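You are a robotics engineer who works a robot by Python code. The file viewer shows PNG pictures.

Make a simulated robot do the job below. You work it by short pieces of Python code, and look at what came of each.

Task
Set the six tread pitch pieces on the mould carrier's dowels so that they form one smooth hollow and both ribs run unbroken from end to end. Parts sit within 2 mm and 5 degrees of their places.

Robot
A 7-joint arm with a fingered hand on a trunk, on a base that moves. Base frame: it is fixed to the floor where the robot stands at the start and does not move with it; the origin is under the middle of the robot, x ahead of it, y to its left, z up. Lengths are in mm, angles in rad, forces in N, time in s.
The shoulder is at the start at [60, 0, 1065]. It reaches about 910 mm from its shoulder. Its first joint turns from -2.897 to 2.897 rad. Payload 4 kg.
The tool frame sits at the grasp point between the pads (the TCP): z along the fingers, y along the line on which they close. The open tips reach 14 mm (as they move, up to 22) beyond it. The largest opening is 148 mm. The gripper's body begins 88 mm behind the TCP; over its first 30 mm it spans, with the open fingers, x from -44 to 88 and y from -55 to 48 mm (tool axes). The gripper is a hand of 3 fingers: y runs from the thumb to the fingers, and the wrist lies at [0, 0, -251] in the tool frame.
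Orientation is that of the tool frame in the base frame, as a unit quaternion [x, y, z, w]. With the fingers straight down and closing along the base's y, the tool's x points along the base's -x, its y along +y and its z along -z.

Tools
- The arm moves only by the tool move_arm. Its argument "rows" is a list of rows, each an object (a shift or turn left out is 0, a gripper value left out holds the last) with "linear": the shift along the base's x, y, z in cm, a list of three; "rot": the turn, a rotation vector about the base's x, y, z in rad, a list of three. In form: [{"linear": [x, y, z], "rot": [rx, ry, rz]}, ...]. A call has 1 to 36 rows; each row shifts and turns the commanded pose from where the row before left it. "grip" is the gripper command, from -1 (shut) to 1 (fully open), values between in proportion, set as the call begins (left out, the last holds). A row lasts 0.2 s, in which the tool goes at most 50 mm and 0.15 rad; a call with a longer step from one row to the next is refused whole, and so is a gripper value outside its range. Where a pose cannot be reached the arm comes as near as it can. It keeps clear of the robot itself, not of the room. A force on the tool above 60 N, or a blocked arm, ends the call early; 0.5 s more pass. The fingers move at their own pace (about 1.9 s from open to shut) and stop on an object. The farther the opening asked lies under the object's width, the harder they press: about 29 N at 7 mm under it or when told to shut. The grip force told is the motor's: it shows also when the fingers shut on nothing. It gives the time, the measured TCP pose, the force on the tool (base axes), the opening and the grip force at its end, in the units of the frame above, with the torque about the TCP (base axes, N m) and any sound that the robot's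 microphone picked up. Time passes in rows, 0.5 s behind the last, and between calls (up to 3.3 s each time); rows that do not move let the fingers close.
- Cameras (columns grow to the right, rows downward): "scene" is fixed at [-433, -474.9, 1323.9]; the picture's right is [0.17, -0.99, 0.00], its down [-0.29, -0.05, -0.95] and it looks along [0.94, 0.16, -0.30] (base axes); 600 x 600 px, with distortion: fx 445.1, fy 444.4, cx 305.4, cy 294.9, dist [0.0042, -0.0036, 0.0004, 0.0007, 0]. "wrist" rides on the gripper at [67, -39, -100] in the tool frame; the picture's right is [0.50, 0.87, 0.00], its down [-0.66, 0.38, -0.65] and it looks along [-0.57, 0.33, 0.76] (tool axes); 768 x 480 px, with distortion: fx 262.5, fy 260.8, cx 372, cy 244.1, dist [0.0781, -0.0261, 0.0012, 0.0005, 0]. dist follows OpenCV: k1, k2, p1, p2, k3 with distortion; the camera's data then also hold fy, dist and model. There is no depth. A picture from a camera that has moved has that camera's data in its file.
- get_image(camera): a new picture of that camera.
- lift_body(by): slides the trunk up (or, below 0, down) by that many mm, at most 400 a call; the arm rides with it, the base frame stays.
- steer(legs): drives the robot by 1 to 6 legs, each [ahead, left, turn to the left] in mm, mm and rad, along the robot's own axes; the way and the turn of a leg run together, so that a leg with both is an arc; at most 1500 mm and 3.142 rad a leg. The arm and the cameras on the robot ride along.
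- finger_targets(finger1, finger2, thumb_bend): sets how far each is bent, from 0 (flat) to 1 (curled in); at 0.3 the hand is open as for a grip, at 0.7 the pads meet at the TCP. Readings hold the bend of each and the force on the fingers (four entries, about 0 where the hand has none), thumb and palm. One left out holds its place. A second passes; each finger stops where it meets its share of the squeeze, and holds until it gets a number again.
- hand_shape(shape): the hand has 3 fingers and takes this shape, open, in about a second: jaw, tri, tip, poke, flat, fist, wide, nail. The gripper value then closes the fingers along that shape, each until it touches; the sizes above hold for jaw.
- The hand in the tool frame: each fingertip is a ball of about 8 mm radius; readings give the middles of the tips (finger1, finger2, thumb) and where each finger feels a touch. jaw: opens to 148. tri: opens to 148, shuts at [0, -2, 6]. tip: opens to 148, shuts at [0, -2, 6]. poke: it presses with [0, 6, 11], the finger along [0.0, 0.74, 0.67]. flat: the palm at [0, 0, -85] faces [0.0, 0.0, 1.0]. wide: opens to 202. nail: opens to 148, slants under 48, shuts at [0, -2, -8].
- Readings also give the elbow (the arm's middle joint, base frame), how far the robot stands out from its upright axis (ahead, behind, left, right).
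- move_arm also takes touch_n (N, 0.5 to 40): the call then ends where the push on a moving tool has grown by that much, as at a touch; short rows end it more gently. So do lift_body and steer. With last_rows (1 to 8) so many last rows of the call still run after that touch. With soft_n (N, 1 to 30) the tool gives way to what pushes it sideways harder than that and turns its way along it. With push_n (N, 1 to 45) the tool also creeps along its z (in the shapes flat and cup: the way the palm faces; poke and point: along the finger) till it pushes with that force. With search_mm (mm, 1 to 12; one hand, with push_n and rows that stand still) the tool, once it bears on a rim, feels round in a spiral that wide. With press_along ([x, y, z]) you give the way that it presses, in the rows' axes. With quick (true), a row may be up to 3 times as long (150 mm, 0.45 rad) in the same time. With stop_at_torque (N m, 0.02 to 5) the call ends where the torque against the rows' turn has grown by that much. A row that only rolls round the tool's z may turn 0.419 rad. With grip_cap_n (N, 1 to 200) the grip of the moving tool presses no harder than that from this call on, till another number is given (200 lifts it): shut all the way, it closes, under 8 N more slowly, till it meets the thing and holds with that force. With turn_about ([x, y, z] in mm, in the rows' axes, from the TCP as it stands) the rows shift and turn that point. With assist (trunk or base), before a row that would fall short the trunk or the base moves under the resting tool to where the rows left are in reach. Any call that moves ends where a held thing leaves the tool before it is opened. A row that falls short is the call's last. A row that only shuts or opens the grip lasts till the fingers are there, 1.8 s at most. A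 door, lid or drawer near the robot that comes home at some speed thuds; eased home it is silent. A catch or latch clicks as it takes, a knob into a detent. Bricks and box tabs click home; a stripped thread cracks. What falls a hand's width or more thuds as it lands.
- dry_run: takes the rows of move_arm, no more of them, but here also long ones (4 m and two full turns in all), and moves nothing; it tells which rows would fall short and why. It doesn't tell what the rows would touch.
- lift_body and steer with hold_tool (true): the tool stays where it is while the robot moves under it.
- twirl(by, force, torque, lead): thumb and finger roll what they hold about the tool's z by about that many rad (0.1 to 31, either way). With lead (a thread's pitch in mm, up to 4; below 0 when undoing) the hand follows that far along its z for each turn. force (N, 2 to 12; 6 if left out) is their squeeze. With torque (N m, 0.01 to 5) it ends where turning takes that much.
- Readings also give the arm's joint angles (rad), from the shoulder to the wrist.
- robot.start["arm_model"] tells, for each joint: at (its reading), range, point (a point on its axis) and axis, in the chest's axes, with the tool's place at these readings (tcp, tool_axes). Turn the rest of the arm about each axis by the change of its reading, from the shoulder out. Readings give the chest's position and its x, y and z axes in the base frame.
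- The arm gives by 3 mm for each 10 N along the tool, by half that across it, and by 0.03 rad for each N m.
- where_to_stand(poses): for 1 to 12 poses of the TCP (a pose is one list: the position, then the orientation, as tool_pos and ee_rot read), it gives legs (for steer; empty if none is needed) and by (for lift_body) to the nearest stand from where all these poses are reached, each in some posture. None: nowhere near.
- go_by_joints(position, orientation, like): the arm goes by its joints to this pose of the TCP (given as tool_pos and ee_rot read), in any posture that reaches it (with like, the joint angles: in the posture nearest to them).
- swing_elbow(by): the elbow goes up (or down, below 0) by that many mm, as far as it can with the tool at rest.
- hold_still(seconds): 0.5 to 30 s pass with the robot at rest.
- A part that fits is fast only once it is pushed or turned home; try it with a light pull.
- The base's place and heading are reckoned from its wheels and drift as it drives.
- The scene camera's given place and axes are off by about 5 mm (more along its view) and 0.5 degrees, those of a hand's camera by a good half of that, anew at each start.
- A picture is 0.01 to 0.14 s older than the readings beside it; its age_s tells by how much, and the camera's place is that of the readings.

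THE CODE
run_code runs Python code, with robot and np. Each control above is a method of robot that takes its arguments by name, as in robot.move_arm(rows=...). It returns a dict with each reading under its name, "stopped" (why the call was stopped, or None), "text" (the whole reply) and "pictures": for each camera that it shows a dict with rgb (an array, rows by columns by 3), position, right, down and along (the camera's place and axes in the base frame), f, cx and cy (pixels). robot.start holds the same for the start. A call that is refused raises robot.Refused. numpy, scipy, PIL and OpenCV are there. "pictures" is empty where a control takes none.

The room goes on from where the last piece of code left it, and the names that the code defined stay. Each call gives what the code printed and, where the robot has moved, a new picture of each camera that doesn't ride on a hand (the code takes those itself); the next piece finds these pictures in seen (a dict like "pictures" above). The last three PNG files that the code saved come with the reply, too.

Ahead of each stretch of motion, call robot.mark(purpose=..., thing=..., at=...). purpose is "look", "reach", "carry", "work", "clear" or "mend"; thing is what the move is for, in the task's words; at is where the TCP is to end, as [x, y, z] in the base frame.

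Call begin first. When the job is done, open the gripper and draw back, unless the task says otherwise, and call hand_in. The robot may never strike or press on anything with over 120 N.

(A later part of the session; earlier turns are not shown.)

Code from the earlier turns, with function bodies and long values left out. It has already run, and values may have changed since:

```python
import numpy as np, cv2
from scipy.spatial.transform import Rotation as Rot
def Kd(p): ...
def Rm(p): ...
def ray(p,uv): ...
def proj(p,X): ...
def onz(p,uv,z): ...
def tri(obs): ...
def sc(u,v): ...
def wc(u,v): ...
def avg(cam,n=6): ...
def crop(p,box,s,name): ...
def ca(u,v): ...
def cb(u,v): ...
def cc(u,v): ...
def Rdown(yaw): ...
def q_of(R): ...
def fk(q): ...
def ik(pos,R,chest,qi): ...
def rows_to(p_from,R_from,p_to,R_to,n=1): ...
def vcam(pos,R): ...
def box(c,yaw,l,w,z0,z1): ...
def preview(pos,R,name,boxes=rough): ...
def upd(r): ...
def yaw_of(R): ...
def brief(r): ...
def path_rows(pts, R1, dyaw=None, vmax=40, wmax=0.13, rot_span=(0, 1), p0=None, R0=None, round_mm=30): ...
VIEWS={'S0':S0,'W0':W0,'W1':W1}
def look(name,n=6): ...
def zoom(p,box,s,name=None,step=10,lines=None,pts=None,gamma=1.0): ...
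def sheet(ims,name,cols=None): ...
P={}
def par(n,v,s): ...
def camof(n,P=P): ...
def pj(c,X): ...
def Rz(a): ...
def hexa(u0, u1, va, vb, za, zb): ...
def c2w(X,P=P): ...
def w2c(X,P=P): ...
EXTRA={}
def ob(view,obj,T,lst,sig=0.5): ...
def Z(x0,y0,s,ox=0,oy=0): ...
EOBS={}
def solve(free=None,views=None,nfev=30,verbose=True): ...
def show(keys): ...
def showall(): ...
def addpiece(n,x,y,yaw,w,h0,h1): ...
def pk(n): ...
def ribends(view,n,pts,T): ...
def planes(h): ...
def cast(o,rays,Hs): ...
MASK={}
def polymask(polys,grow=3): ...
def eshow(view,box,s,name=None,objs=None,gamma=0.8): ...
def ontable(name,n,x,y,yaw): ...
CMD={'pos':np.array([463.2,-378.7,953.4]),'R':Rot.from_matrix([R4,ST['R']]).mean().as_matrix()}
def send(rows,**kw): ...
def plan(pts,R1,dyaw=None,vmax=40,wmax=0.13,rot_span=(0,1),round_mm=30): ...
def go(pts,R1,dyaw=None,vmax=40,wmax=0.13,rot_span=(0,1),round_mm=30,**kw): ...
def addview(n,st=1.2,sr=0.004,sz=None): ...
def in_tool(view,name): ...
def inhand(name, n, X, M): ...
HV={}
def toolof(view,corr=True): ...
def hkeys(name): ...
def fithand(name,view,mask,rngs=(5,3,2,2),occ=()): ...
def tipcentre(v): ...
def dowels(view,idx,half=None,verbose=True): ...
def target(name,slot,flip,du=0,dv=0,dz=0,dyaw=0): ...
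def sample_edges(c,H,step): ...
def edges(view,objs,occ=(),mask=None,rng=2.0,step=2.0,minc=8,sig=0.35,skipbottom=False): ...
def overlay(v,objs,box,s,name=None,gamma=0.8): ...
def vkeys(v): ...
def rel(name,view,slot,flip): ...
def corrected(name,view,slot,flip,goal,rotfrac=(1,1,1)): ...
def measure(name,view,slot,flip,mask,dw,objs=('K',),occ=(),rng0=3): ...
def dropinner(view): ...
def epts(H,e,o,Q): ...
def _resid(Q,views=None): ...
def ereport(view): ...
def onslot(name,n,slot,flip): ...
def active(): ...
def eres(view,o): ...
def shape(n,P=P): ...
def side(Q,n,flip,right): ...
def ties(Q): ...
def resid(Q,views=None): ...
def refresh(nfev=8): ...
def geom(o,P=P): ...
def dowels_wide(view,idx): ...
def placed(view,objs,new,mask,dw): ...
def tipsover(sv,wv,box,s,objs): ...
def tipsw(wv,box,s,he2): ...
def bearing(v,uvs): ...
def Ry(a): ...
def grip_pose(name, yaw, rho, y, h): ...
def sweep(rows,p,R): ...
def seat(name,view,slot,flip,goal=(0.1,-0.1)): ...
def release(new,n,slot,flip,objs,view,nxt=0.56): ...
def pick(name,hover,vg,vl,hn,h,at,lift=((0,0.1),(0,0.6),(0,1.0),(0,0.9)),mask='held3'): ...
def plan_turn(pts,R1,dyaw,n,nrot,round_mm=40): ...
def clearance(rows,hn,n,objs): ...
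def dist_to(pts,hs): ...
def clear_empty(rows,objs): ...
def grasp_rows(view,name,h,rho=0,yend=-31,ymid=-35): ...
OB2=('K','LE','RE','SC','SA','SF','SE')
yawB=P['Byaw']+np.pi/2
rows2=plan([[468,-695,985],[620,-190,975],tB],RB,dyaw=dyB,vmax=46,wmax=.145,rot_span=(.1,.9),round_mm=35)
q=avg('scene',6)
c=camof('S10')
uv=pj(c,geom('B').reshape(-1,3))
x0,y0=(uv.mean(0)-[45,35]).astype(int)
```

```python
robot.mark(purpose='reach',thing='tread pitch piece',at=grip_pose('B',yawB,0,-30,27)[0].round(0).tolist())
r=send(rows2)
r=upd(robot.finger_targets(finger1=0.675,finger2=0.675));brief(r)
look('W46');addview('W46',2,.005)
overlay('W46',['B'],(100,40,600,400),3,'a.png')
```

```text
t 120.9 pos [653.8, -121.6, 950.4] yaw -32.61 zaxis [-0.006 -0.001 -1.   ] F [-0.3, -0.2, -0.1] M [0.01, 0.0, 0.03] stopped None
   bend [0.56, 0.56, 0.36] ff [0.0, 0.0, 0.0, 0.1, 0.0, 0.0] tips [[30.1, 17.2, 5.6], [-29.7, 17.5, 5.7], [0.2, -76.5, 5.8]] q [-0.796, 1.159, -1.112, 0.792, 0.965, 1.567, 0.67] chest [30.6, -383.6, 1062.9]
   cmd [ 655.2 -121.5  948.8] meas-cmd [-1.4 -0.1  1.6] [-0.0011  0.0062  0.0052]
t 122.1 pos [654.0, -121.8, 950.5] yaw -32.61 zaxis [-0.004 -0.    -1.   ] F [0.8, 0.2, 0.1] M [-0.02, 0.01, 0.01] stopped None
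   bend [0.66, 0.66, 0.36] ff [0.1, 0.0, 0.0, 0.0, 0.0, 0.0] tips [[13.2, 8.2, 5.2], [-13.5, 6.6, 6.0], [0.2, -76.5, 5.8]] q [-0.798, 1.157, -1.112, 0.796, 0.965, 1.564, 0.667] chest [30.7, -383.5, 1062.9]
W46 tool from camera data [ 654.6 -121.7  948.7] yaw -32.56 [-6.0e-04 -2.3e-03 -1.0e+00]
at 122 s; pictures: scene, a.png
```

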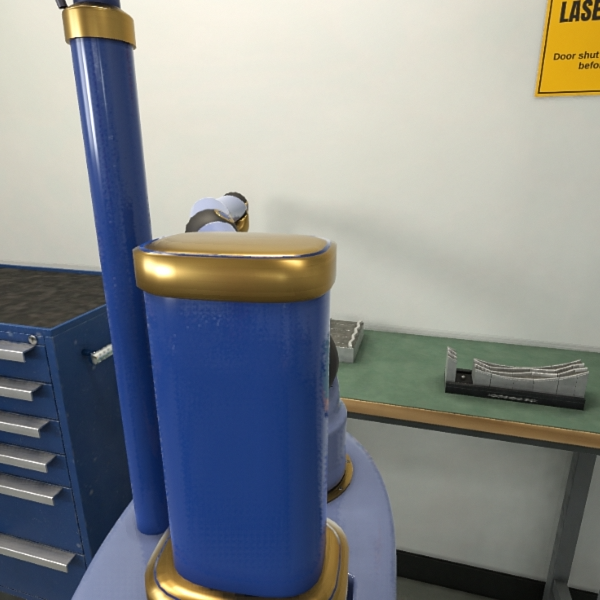

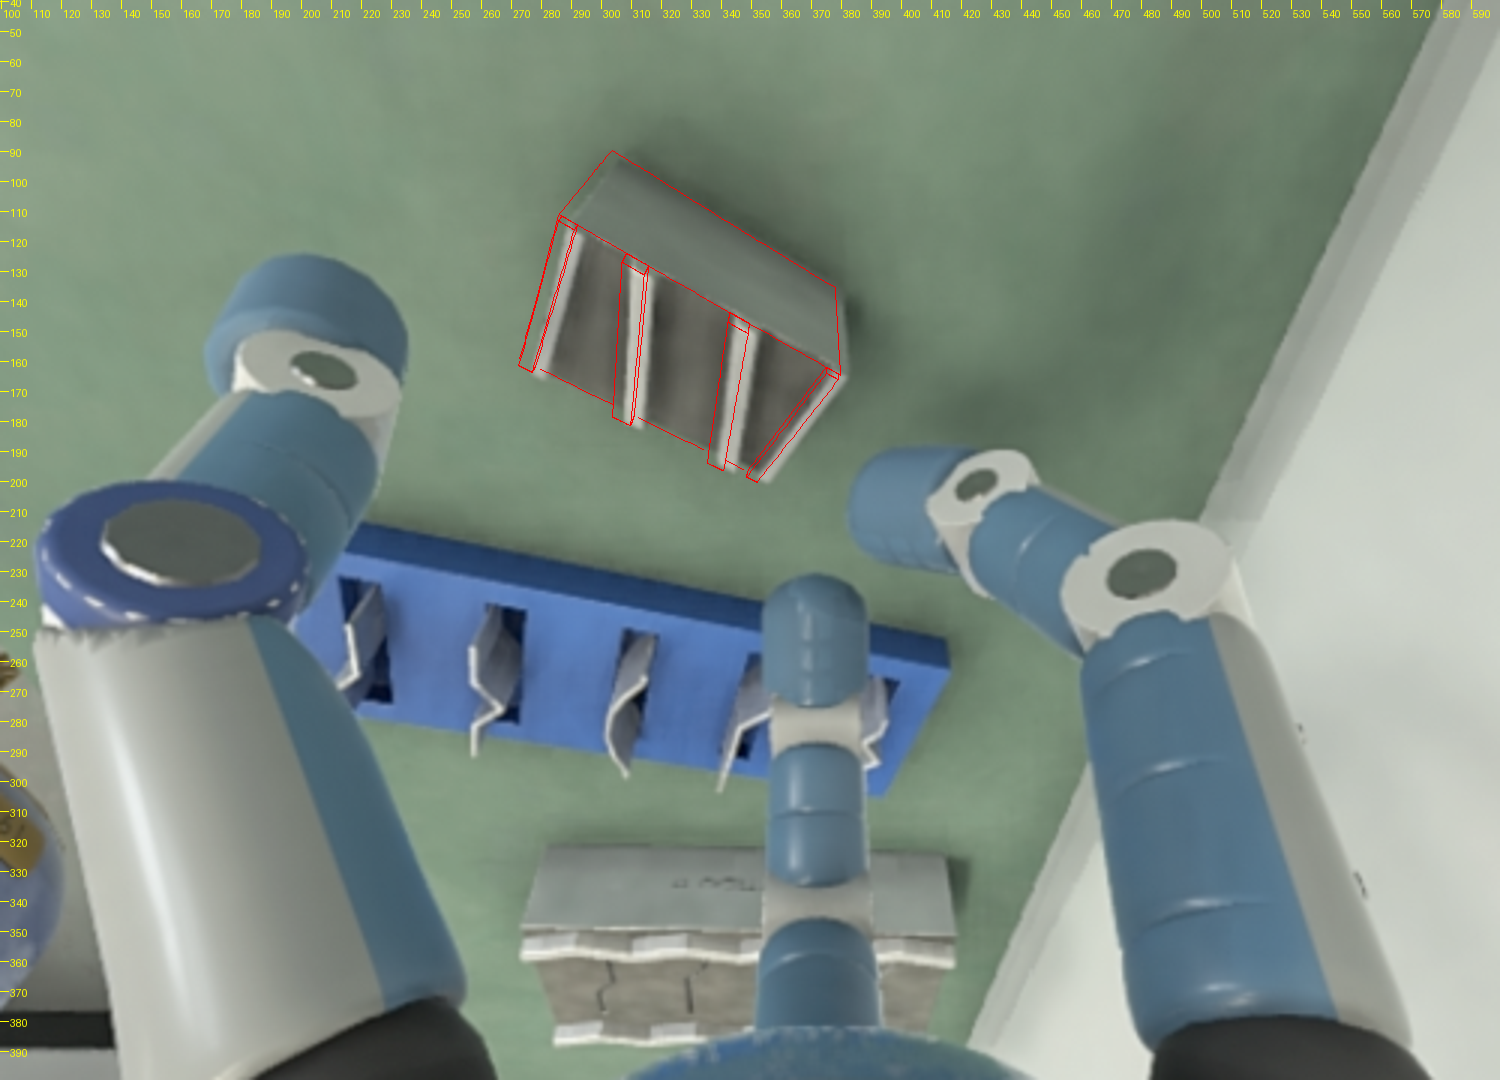

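```python
d=Rz(P['Byaw'])@np.array([0,1.8,0]);P['Bx']+=d[0];P['By']+=d[1]
for k in [k for k in EOBS if k[1]=='B']: print('old',k)
for rg in(4,3,2,2):
    edges('W46',['B'],mask=MASK['pre4'],rng=rg);solve(free=vkeys('W46')+['Bx','By','Byaw'],views=['W46'],verbose=False)
ereport('W46');show(vkeys('W46')+['Bx','By','Byaw'])
overlay('W46',['B'],(250,70,410,220),7,'a.png')
```

```text
W46 B n 211 median |r| 0.20 share>1px 0.01
W46_t0=0.05(2.00)  W46_t1=0.04(2.00)  W46_t2=0.99(0.32)  W46_r0=-0.02(0.16)  W46_r1=0.06(0.17)  W46_r2=0.00(0.29)  Bx=628.95(2.08)  By=-104.77(2.05)  Byaw=-121.36(0.32)
at 122 s; pictures: a.png
```

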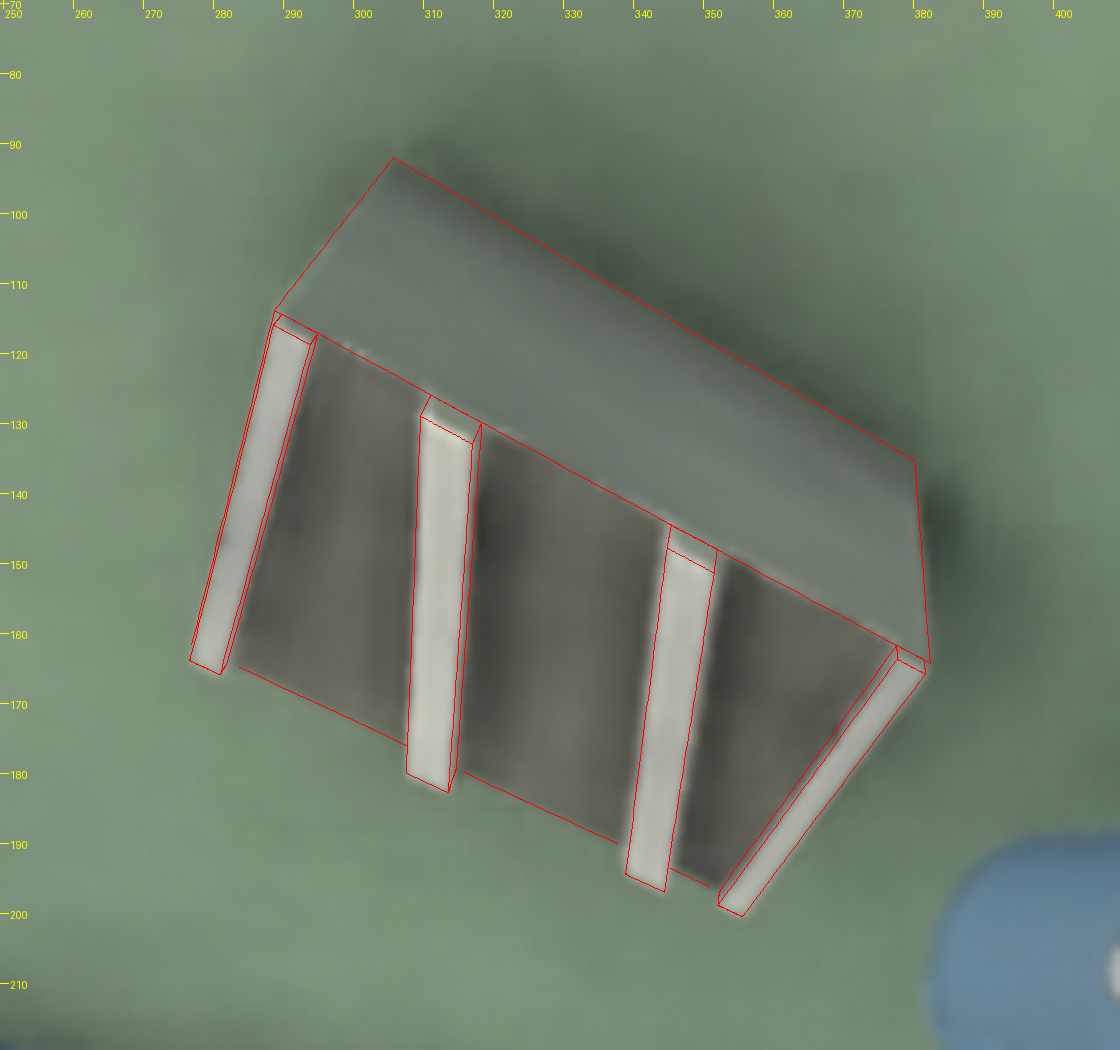

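```python
at=c2w([P['du1'],0,0])+[0,0,33]
at=(at+Rz(P['cyaw'])@np.array([0,27,0])).round(0).tolist();print(at)
pick('B','W46','W47','W48','HB',27,at)
```

```text
[470.0, -676.0, 910.0]
t 124.8 pos [657.2, -119.6, 894.8] yaw -31.85 zaxis [-0.003  0.001 -1.   ] F [-0.4, -0.3, 0.3] M [-0.03, -0.01, -0.01] stopped None
   bend [0.67, 0.67, 0.36] ff [0.0, 0.0, 0.0, 0.1, 0.0, 0.0] tips [[11.4, 7.1, 5.9], [-12.5, 6.6, 6.0], [0.2, -76.5, 5.8]] q [-0.822, 1.236, -1.11, 0.867, 1.018, 1.466, 0.613] chest [30.6, -383.8, 1064.4]
   cmd [ 656.1 -120.8  893. ] meas-cmd [1.1 1.2 1.8] [-0.0018  0.0043 -0.0022]
W47 tool from camera data [ 657.  -119.9  893.3] yaw -31.73 [-0.0036 -0.0013 -1.    ]
   W47 B n 296 median |r| 0.19 share>1px 0.03
[ -1.4 -31.6  32.5]
tips on piece [[-12.7, 38.8, 26.6], [11.2, 38.2, 26.5], [-1.8, -44.8, 26.8]]
t 126.1 pos [655.0, -119.9, 893.0] yaw -31.85 zaxis [-0.002 -0.001 -1.   ] F [-0.6, 0.2, 0.1] M [-0.05, -0.04, 0.01] stopped None
   bend [0.66, 0.66, 0.45] ff [4.7, 4.7, 0.1, 0.1, 10.0, 0.1] tips [[12.1, 8.9, 6.3], [-11.8, 8.6, 6.0], [-0.2, -57.8, 7.0]] q [-0.822, 1.236, -1.108, 0.867, 1.016, 1.466, 0.614] chest [30.7, -383.9, 1064.2]
t 127.3 pos [656.9, -121.1, 918.1] yaw -31.85 zaxis [ 0.  0. -1.] F [-0.2, -0.1, -1.9] M [-0.03, -0.03, 0.01] stopped None
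   bend [0.66, 0.66, 0.45] ff [7.8, 7.3, 0.0, 0.0, 15.0, 0.1] tips [[10.4, 9.7, 8.6], [-12.2, 9.8, 7.6], [0.2, -57.3, 6.1]] q [-0.81, 1.203, -1.112, 0.834, 0.993, 1.508, 0.63] chest [30.8, -383.9, 1064.2]
   cmd [ 656.1 -120.8  919. ] meas-cmd [ 0.8 -0.3 -0.9] [-0.0026  0.0016 -0.0022]
   >> touch: [[10.6, 4.8, 6.3], [-12.0, 3.5, 6.5], [-0.3, -52.0, 6.0]]
W48 tool from camera data [ 656.6 -120.3  919. ] yaw -31.72 [-0.0023 -0.0032 -1.    ]
   W48 HB n 332 median |r| 0.19 share>1px 0.06
HBp0=-1.92(0.07)  HBp1=-24.99(0.09)  HBp2=31.60(0.10)  HB_r0=1.20(0.11)  HB_r1=-1.33(0.07)  HB_r2=0.72(0.09)
[[-0.9997 -0.0111  0.0205]
 [-0.0098  0.998   0.0627]
 [-0.0211  0.0625 -0.9978]]
at 127 s; pictures: scene, a.png
```

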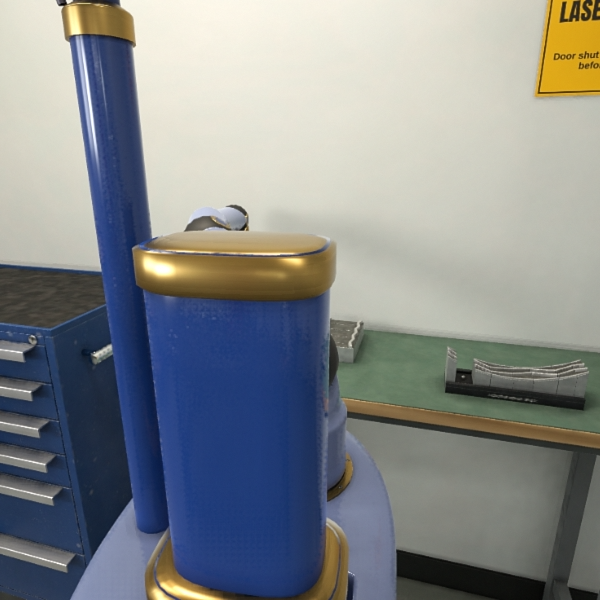

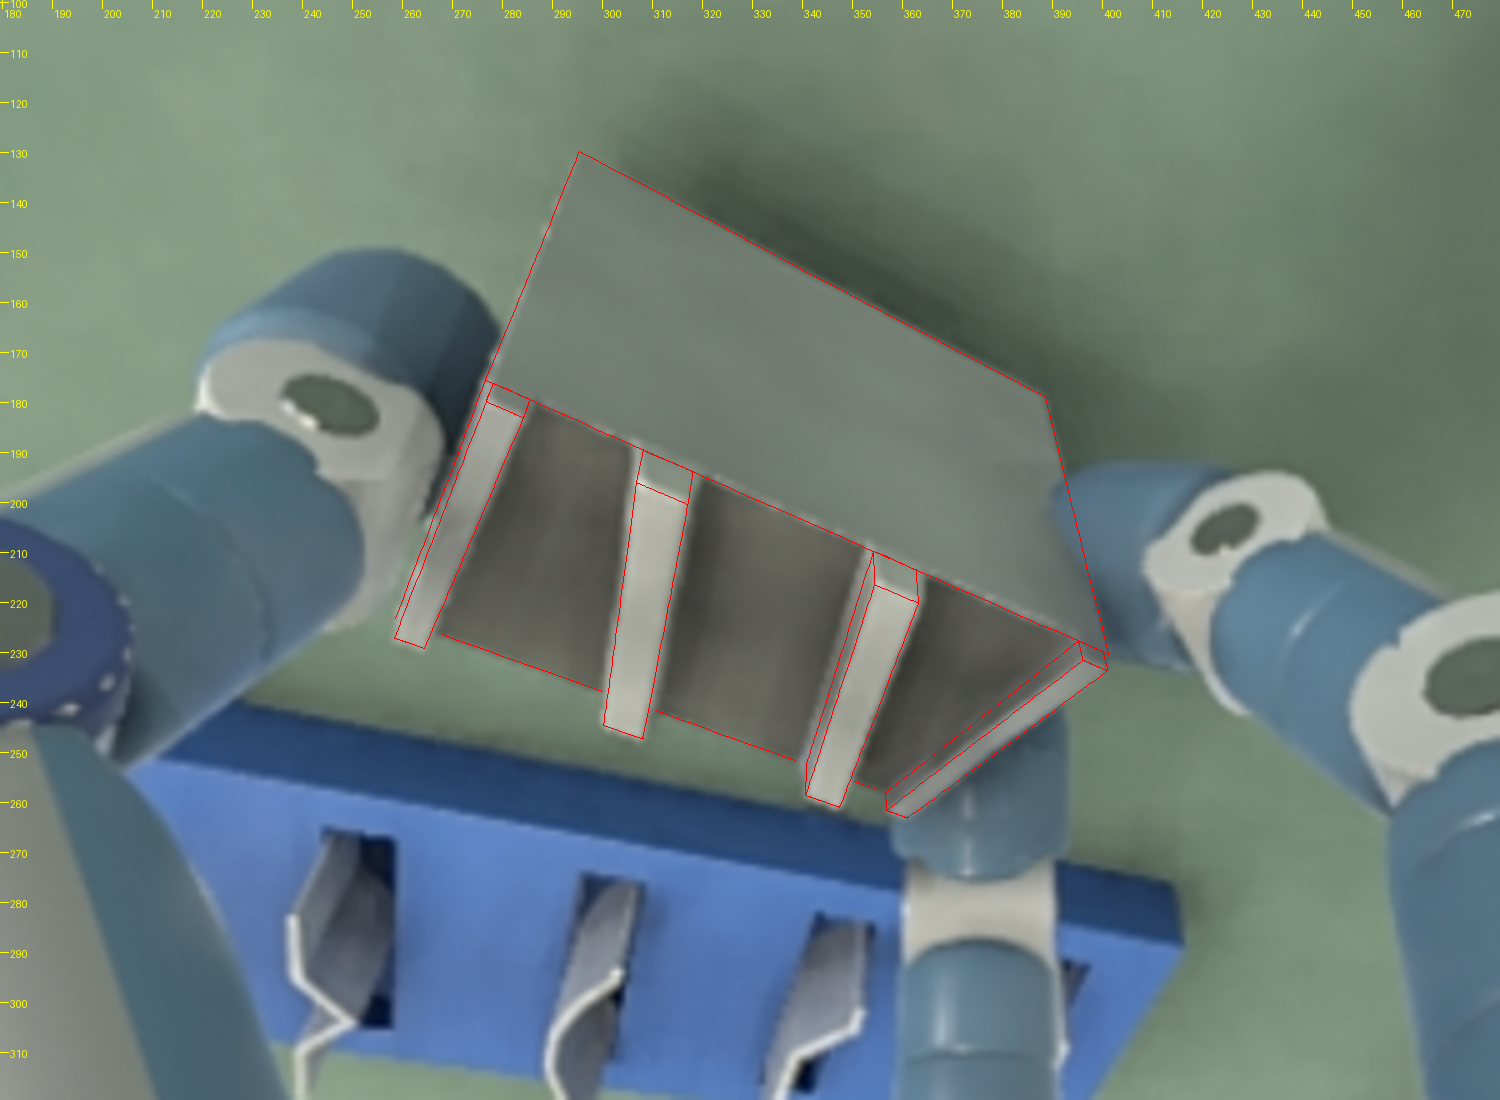

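```python
print(list(EXTRA))
tH,RH=target('HB',1,False,0,0,59);print(tH.round(1),RH.round(3),np.degrees(yaw_of(RH)))
p0=CMD['pos'].copy()
dy=yaw_of(RH)-yaw_of(CMD['R']);print(dy)
pts=[p0+[-12,-15,45],np.array([590,-300,990.]),np.array([490,-600,994.]),np.r_[tH[:2],990.],tH]
rows=plan(pts,RH,vmax=42,rot_span=(0.1,0.8),round_mm=25);print(len(rows))
objs=list(OB2)+['SD']+[k for k in EXTRA if k not in OB2 and k[0] not in 'HS']
print(objs)
print(clearance(rows,'HB','B',objs))
print([np.round(w['linear'],1).tolist() for w in rows])
print(robot.dry_run(rows=rows)['text'])
```

```text
['C2', 'HC8', 'SC', 'HA', 'HCW9', 'HCW10', 'SA', 'HF', 'SF', 'HE', 'SE', 'HD', 'SD', 'HB']
[ 465.7 -674.2  969.1] [[ 0.094  0.993  0.064]
 [ 0.995 -0.096  0.014]
 [ 0.02   0.063 -0.998]] -5.4945605009762835
0.4577341587687759
20
['K', 'LE', 'RE', 'SC', 'SA', 'SF', 'SE', 'SD', 'C2']
[(161, 162), (154, 155), (143, 144), (129, 130), (114, 114), (97, 97), (80, 78), (62, 60), (57, 45), (63, 67), (100, 101), (137, 131), (123, 94), (87, 58), (53, 37), (22, 23), (21, 23), (15, 33), (19, 36), (7, 23)]
[[-0.4, -0.5, 1.5], [-0.6, -0.8, 1.9], [-0.8, -2.0, 1.3], [-0.9, -2.7, 0.5], [-1.0, -3.0, 0.5], [-1.1, -3.3, 0.5], [-1.1, -3.5, 0.5], [-1.2, -3.6, 0.3], [-1.2, -3.7, 0.1], [-1.3, -3.8, 0.1], [-1.3, -3.8, 0.1], [-1.2, -3.7, 0.0], [-1.2, -3.6, 0.0], [-1.2, -3.5, 0.0], [-1.1, -3.3, 0.0], [-1.0, -3.1, -0.0], [-0.9, -2.8, -0.1], [-0.8, -2.4, -0.1], [-0.6, -1.9, -0.6], [-0.1, -0.2, -1.6]]
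every row is in reach
fingertips at the last pose, as now bent (base frame): [[476.0, -664.0, 963.0], [474.0, -687.0, 963.0], [409.0, -669.0, 960.0]]
at 127 s; pictures: scene
```

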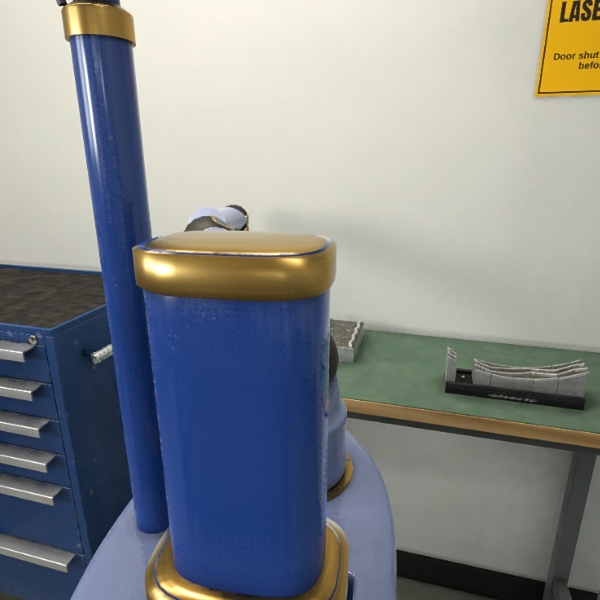

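```python
tH,RH=target('HB',1,False,0.3,0,58)
pts=[p0+[-10,-10,48],np.array([590,-300,992.]),np.array([490,-600,996.]),np.r_[tH[:2],992.]]
rows=plan(pts,RH,vmax=43,rot_span=(0.1,0.8),round_mm=25)
dz=tH[2]-992.
# blend the descent into the end of the carry
rows[-1]['linear'][2]+=0.1*dz/10
rows+=[{'linear':[0,0,f*dz/10]} for f in(0.4,0.33,0.17)]
objs=list(OB2)+['SD']
print(len(rows),clearance(rows,'HB','B',objs)[-8:],[np.round(w['linear'],1).tolist() for w in rows[-6:]])
d=robot.dry_run(rows=rows)['text'];print(d)
if 'every row is in reach' in d and min(c_[0] for c_ in clearance(rows,'HB','B',objs))>=4:
    r=send(rows)
    look('W49');addview('W49',2,.005);HV['HB']='W49'
    overlay('W49',list(OB2)+['SD','HB','DW'],(150,40,520,340),4,'a.png')
```

```text
Traceback (most recent call last):
  File "code82", line 9, in <module>
    print(len(rows),clearance(rows,'HB','B',objs)[-8:],[np.round(w['linear'],1).tolist() for w in rows[-6:]])
                    ~~~~~~~~~^^^^^^^^^^^^^^^^^^^^
  File "code64", line 15, in clearance
    p_=p_+10*np.array(w['linear']);R_=Rot.from_rotvec(w['rot']).as_matrix()@R_;out.append((round(dist_to(body@R_.T+p_,obst)),round(dist_to(tips@R_.T+p_,obst)-9)))
                                                      ~^^^^^^^
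KeyError: 'rot'
at 127 s; pictures: none, as the robot has not moved
```

```python
for w in rows: w.setdefault('rot',[0,0,0])
cl=clearance(rows,'HB','B',objs)
print(len(rows),cl[-8:],[np.round(w['linear'],1).tolist() for w in rows[-6:]])
d=robot.dry_run(rows=rows)['text'];print(d)
if 'every row is in reach' in d and min(c_[0] for c_ in cl)>=4:
    r=send(rows)
    look('W49');addview('W49',2,.005);HV['HB']='W49'
    overlay('W49',list(OB2)+['SD','HB','DW'],(150,40,520,340),4,'a.png')
```

```text
22 [(41, 35), (16, 21), (20, 28), (19, 37), (24, 41), (15, 33), (10, 26), (6, 22)] [[-0.8, -2.6, -0.1], [-0.7, -2.1, -0.1], [-0.5, -1.7, -0.3], [0.0, 0.0, -1.0], [0.0, 0.0, -0.8], [0.0, 0.0, -0.4]]
every row is in reach
fingertips at the last pose, as now bent (base frame): [[476.0, -664.0, 961.0], [474.0, -687.0, 962.0], [409.0, -669.0, 959.0]]
t 132.0 pos [464.5, -674.7, 968.2] yaw -5.22 zaxis [ 0.064  0.013 -0.998] F [0.3, 0.4, -2.5] M [-0.02, -0.04, 0.01] stopped None
   bend [0.66, 0.66, 0.45] ff [7.6, 7.2, 0.0, 0.0, 14.8, 0.1] tips [[10.4, 9.7, 8.6], [-12.2, 9.8, 7.6], [0.2, -55.6, 5.6]] q [-0.105, 0.688, -1.129, 1.71, 0.737, 1.175, -1.143] chest [30.9, -383.7, 1062.6]
   cmd [ 465.6 -674.5  968.1] meas-cmd [-1.1 -0.2  0.1] [-0.0021  0.      0.0046]
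   >> touch: [[10.2, 4.9, 7.3], [-12.1, 3.7, 6.0], [0.4, -50.9, 5.9]]
W49 tool from camera data [ 465.3 -673.   967.2] yaw -5.39 [ 0.0644  0.0097 -0.9979]
at 132 s; pictures: scene, a.png
```

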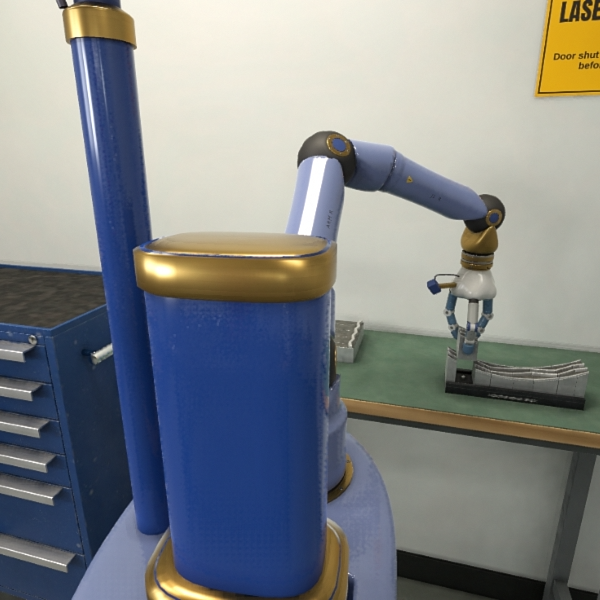

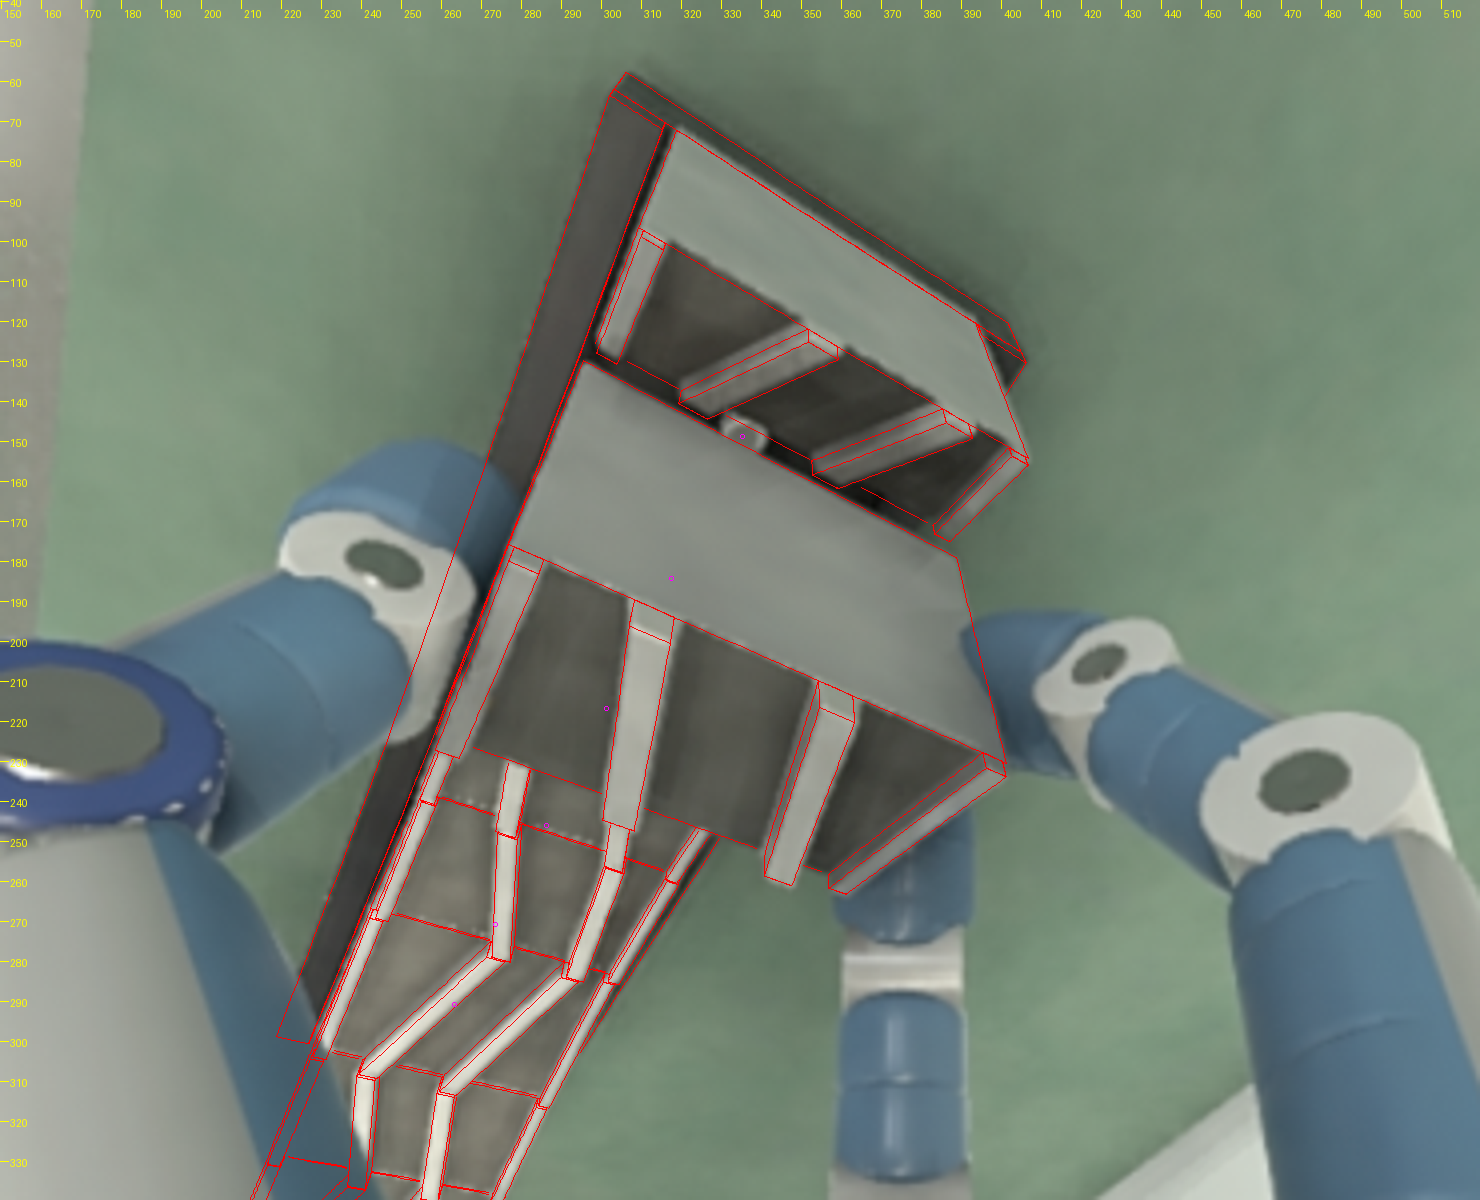

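```python
OB3=OB2+('SD',)
X,rv=measure('HB','W49',1,False,MASK['heldD'],[],objs=OB3)
overlay('W49',list(OB3)+['HB'],(260,50,420,200),8,'a.png')
for o in('LE','SD'):
    g=w2c(geom(o)[0]);print(o,g.min(0).round(2),g.max(0).round(2))
print(P['du1'],P['Bw'])
```

```text
W49 HB n 274 median |r| 0.18 share>1px 0.05
HBp0=-1.80(0.07)  HBp1=-25.00(0.09)  HBp2=31.30(0.12)  HB_r0=1.39(0.11)  HB_r1=-1.39(0.07)  HB_r2=0.71(0.09)
[[-0.9997 -0.011   0.0216]
 [-0.0096  0.9978  0.0661]
 [-0.0223  0.0659 -0.9976]]
   W49 K n 73 median |r| 0.24 share>1px 0.15
   W49 LE n 197 median |r| 0.16 share>1px 0.04
   W49 RE n 12 median |r| 0.14 share>1px 0.00
   W49 SC n 21 median |r| 0.11 share>1px 0.00
   W49 SA n 98 median |r| 0.17 share>1px 0.00
   W49 SF n 44 median |r| 0.12 share>1px 0.00
   W49 SE n 25 median |r| 0.26 share>1px 0.00
W49_t0=-0.19(0.22)  W49_t1=-0.74(0.13)  W49_t2=0.26(0.20)  W49_r0=0.03(0.06)  W49_r1=-0.06(0.08)  W49_r2=0.12(0.02)
piece foot vs its place (u,v,z) [-0.46 -0.36 57.68] turn about u,v,z (deg) [-0.1  -0.3   0.21]
LE [-125.84  -27.85    0.  ] [-108.09   27.85   57.26]
SD [-71.68 -28.27   0.21] [-42.08  27.52  36.02]
-89.9760761410339 35.43179090183794
at 132 s; pictures: a.png
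```

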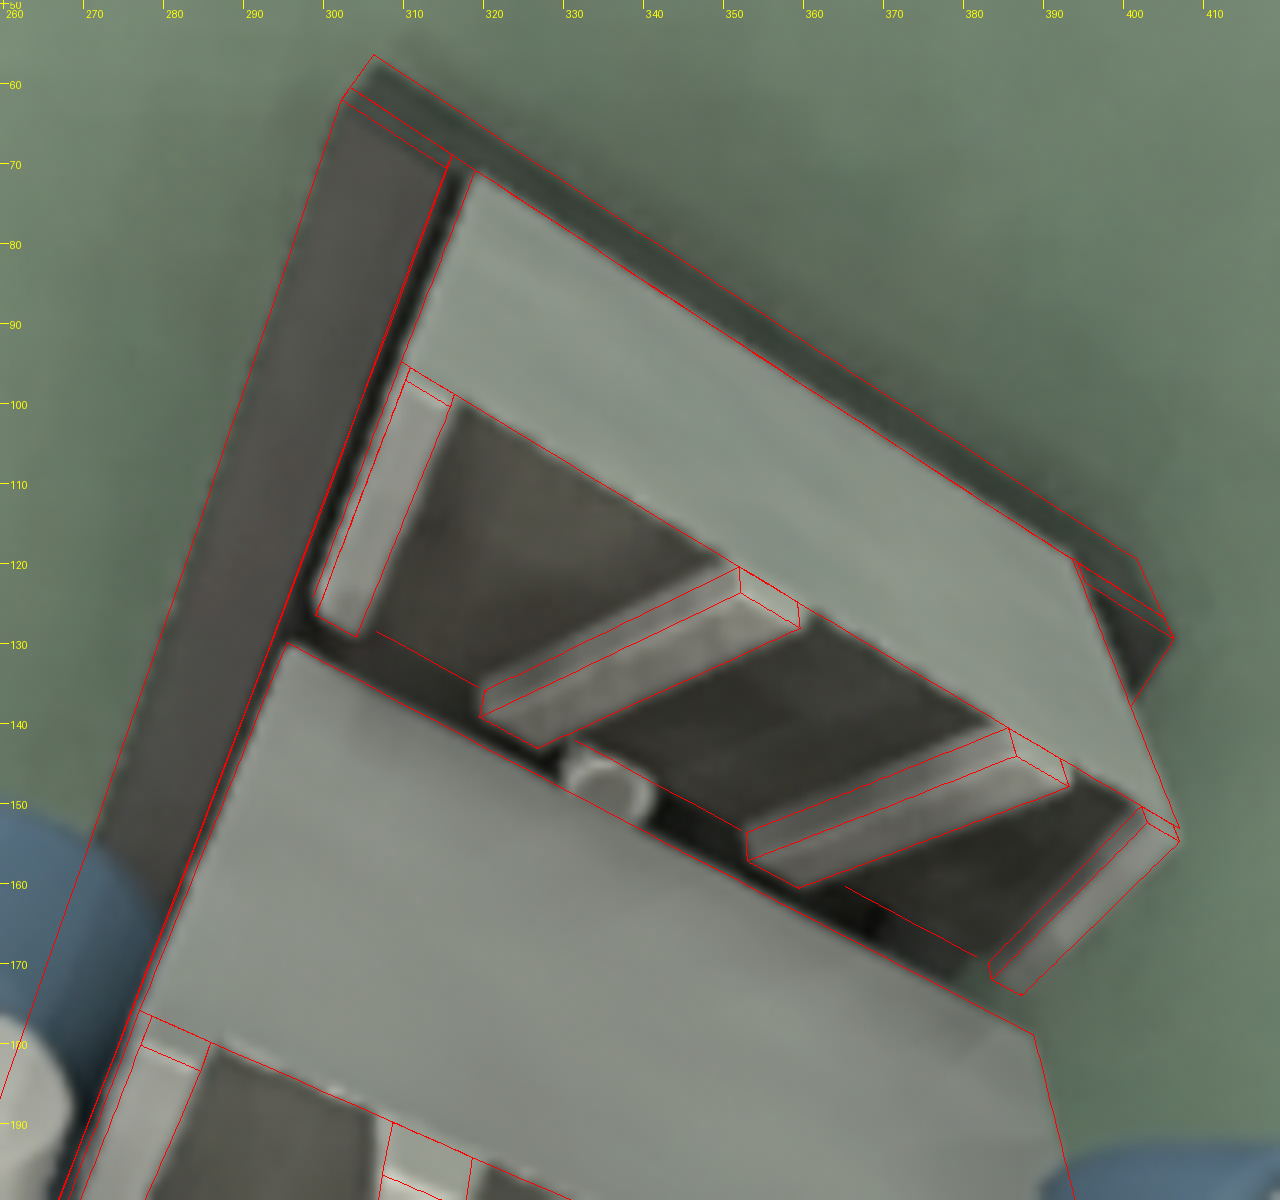

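```python
t1,R1=corrected('HB','W49',1,False,(0.7,-0.1,55.5),(0.7,0.7,1))
t2,_=corrected('HB','W49',1,False,(0.5,-0.1,44.5),(0.7,0.7,1))
rv=Rot.from_matrix(R1@CMD['R'].T).as_rotvec()
r=send([{'linear':((t1-CMD['pos'])/10).tolist(),'rot':rv.tolist()}]+[{'linear':((t2-t1)/10*f).tolist()} for f in(.25,.3,.3,.15)],touch_n=3)
look('W50');addview('W50',2,.005);HV['HB']='W50'
X,rv=measure('HB','W50',1,False,MASK['heldD'],[],objs=OB3)
overlay('W50',list(OB3)+['HB'],(250,50,430,230),7,'a.png')
```

```text
piece foot vs its place (u,v,z) [-0.46 -0.36 57.68] turn about u,v,z (deg) [-0.1  -0.3   0.21]
piece foot vs its place (u,v,z) [-0.46 -0.36 57.68] turn about u,v,z (deg) [-0.1  -0.3   0.21]
t 133.3 pos [464.4, -675.7, 954.9] yaw -6.05 zaxis [ 0.063  0.019 -0.998] F [0.1, 0.2, -3.2] M [0.01, -0.04, 0.0] stopped None
   bend [0.66, 0.66, 0.45] ff [7.6, 7.2, 0.0, 0.0, 14.8, 0.0] tips [[10.4, 9.7, 8.6], [-12.2, 9.8, 7.6], [0.2, -55.6, 5.6]] q [-0.093, 0.717, -1.122, 1.717, 0.771, 1.166, -1.161] chest [30.8, -383.7, 1063.1]
   cmd [ 465.7 -675.7  954.9] meas-cmd [-1.3 -0.  -0. ] [ 0.002   0.0029 -0.0056]
   >> touch: [[10.4, 5.2, 7.8], [-11.8, 3.9, 5.7], [0.1, -51.4, 6.4]]
W50 tool from camera data [ 465.6 -674.1  955.1] yaw -5.92 [ 0.0632  0.0188 -0.9978]
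   W50 HB n 261 median |r| 0.22 share>1px 0.07
HBp0=-2.09(0.08)  HBp1=-25.04(0.09)  HBp2=31.39(0.13)  HB_r0=1.45(0.11)  HB_r1=-1.66(0.07)  HB_r2=0.64(0.10)
[[-0.9996 -0.0101  0.0262]
 [-0.0083  0.9977  0.0672]
 [-0.0268  0.067  -0.9974]]
   W50 K n 59 median |r| 0.20 share>1px 0.10
   W50 LE n 216 median |r| 0.19 share>1px 0.03
   W50 RE n 7 median |r| 0.19 share>1px 0.00
   W50 SC n 20 median |r| 0.11 share>1px 0.00
   W50 SA n 92 median |r| 0.21 share>1px 0.00
   W50 SF n 44 median |r| 0.11 share>1px 0.02
   W50 SE n 51 median |r| 0.17 share>1px 0.00
W50_t0=-0.19(0.19)  W50_t1=-0.99(0.11)  W50_t2=-0.34(0.17)  W50_r0=-0.05(0.05)  W50_r1=-0.17(0.07)  W50_r2=0.09(0.02)
piece foot vs its place (u,v,z) [ 0.81  0.28 45.05] turn about u,v,z (deg) [-0.18 -0.1  -0.25]
at 133 s; pictures: scene, a.png
```

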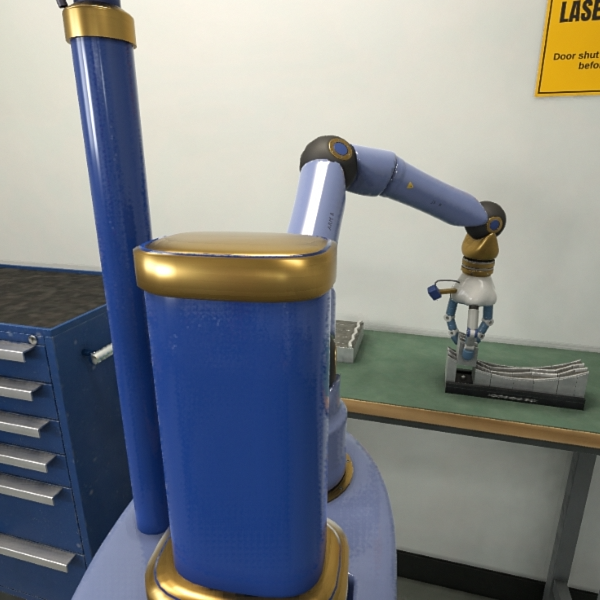

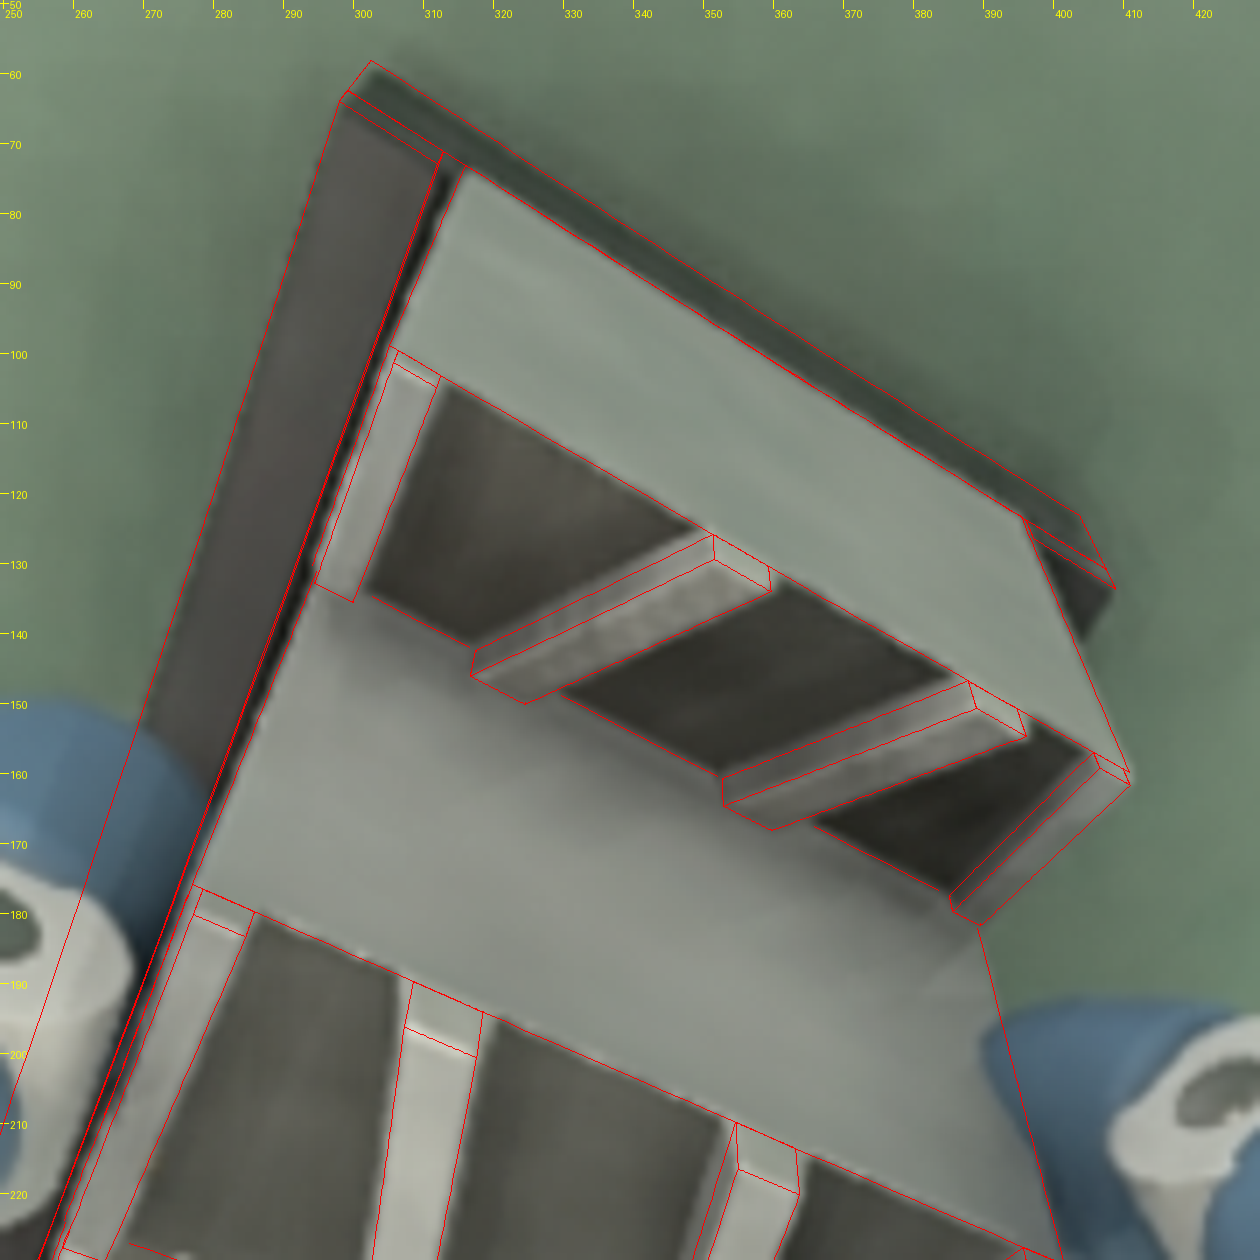

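```python
fithand('HB','W49',MASK['heldD'],rngs=(3,2,2));EOBS.pop(('W49','HB'),None)
H49={k:P[k] for k in hkeys('HB')}
HV['HB']='W50';rel('HB','W50',1,False)
X,rv=measure('HB','W50',1,False,MASK['heldD'],[],objs=OB3,occ=('LE',))
```

```text
W49 HB n 274 median |r| 0.18 share>1px 0.05
   W49 K n 73 median |r| 0.24 share>1px 0.15
   W49 LE n 197 median |r| 0.16 share>1px 0.04
   W49 RE n 12 median |r| 0.14 share>1px 0.00
   W49 SC n 21 median |r| 0.11 share>1px 0.00
   W49 SA n 98 median |r| 0.17 share>1px 0.00
   W49 SF n 44 median |r| 0.12 share>1px 0.00
   W49 SE n 25 median |r| 0.26 share>1px 0.00
HBp0=-1.80(0.07)  HBp1=-25.00(0.09)  HBp2=31.30(0.12)  HB_r0=1.39(0.11)  HB_r1=-1.39(0.07)  HB_r2=0.71(0.09)
[[-0.9997 -0.011   0.0216]
 [-0.0096  0.9978  0.0661]
 [-0.0223  0.0659 -0.9976]]
piece foot vs its place (u,v,z) [ 0.51  0.31 45.15] turn about u,v,z (deg) [-0.12  0.16 -0.3 ]
   W50 HB n 213 median |r| 0.23 share>1px 0.06
   W50 K n 59 median |r| 0.20 share>1px 0.10
   W50 LE n 216 median |r| 0.19 share>1px 0.03
   W50 RE n 7 median |r| 0.19 share>1px 0.00
   W50 SC n 20 median |r| 0.11 share>1px 0.00
   W50 SA n 92 median |r| 0.21 share>1px 0.00
   W50 SF n 44 median |r| 0.11 share>1px 0.02
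   W50 SE n 51 median |r| 0.17 share>1px 0.00
HBp0=-1.90(0.17)  HBp1=-25.05(0.09)  HBp2=31.34(0.13)  HB_r0=1.44(0.12)  HB_r1=-1.50(0.14)  HB_r2=0.69(0.11)
[[-0.9997 -0.0108  0.0234]
 [-0.0092  0.9977  0.067 ]
 [-0.0241  0.0668 -0.9975]]
   W50 K n 60 median |r| 0.23 share>1px 0.12
   W50 LE n 216 median |r| 0.20 share>1px 0.02
   W50 RE n 7 median |r| 0.19 share>1px 0.00
   W50 SC n 20 median |r| 0.11 share>1px 0.00
   W50 SA n 92 median |r| 0.21 share>1px 0.00
   W50 SF n 44 median |r| 0.11 share>1px 0.02
   W50 SE n 52 median |r| 0.17 share>1px 0.00
W50_t0=-0.19(0.19)  W50_t1=-1.00(0.11)  W50_t2=-0.32(0.17)  W50_r0=-0.05(0.05)  W50_r1=-0.17(0.07)  W50_r2=0.09(0.02)
piece foot vs its place (u,v,z) [ 0.61  0.27 45.12] turn about u,v,z (deg) [-0.17  0.07 -0.29]
at 133 s; pictures: none, as the robot has not moved
```

```python
t1,R1=corrected('HB','W50',1,False,(0.0,-0.05,43.3),(0.5,0,0.6))
t2,_=corrected('HB','W50',1,False,(0.0,-0.05,10),(0.5,0,0.6))
rv=Rot.from_matrix(R1@CMD['R'].T).as_rotvec()
f=np.array([1.5,2.5,3,3.5,4.5,4.8,4.8,4.5,3,1.5]);f/=f.sum()
r=send([{'linear':((t1-CMD['pos'])/10).tolist(),'rot':rv.tolist()}]+[{'linear':((t2-t1)/10*k).tolist()} for k in f],touch_n=3.5)
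look('W51');addview('W51',2,.005);HV['HB']='W51'
X,rv=measure('HB','W51',1,False,MASK['heldD'],[],objs=OB3,occ=('LE',))
overlay('W51',list(OB3)+['HB'],(220,60,460,300),5,'a.png')
```

```text
piece foot vs its place (u,v,z) [ 0.61  0.27 45.12] turn about u,v,z (deg) [-0.17  0.07 -0.29]
piece foot vs its place (u,v,z) [ 0.61  0.27 45.12] turn about u,v,z (deg) [-0.17  0.07 -0.29]
t 135.9 pos [464.6, -675.7, 920.3] yaw -5.40 zaxis [ 0.065  0.021 -0.998] F [-0.9, 0.1, -2.3] M [0.02, 0.0, -0.06] stopped None
   bend [0.66, 0.66, 0.45] ff [7.7, 7.2, 0.1, 0.1, 14.9, 0.1] tips [[10.4, 9.7, 8.6], [-12.2, 9.8, 7.6], [0.2, -55.6, 5.6]] q [-0.059, 0.752, -1.061, 1.763, 0.817, 1.087, -1.208] chest [30.9, -383.6, 1063.1]
   cmd [ 465.4 -674.9  919.9] meas-cmd [-0.8 -0.8  0.4] [0.0031 0.0027 0.0027]
   >> touch: [[11.4, 4.5, 6.9], [-11.2, 3.9, 6.1], [0.6, -51.4, 6.7]]
W51 tool from camera data [ 465.5 -673.5  919.4] yaw -5.42 [ 0.0662  0.0174 -0.9977]
   W51 HB n 199 median |r| 0.23 share>1px 0.06
HBp0=-2.19(0.19)  HBp1=-24.72(0.18)  HBp2=31.51(0.15)  HB_r0=1.11(0.21)  HB_r1=-1.69(0.15)  HB_r2=0.70(0.11)
[[-0.9996 -0.0111  0.0268]
 [-0.0095  0.9981  0.0612]
 [-0.0275  0.0609 -0.9978]]
   W51 K n 48 median |r| 0.17 share>1px 0.02
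   W51 LE n 221 median |r| 0.25 share>1px 0.03
   W51 SC n 8 median |r| 0.24 share>1px 0.00
   W51 SA n 60 median |r| 0.20 share>1px 0.00
   W51 SF n 46 median |r| 0.13 share>1px 0.00
   W51 SE n 98 median |r| 0.24 share>1px 0.00
   W51 SD n 91 median |r| 0.25 share>1px 0.00
W51_t0=-0.83(0.11)  W51_t1=-1.52(0.07)  W51_t2=0.01(0.11)  W51_r0=0.08(0.04)  W51_r1=-0.06(0.06)  W51_r2=0.09(0.02)
piece foot vs its place (u,v,z) [ 0.92 -0.31  9.27] turn about u,v,z (deg) [ 0.23 -0.1   0.17]
at 136 s; pictures: scene, a.png
```

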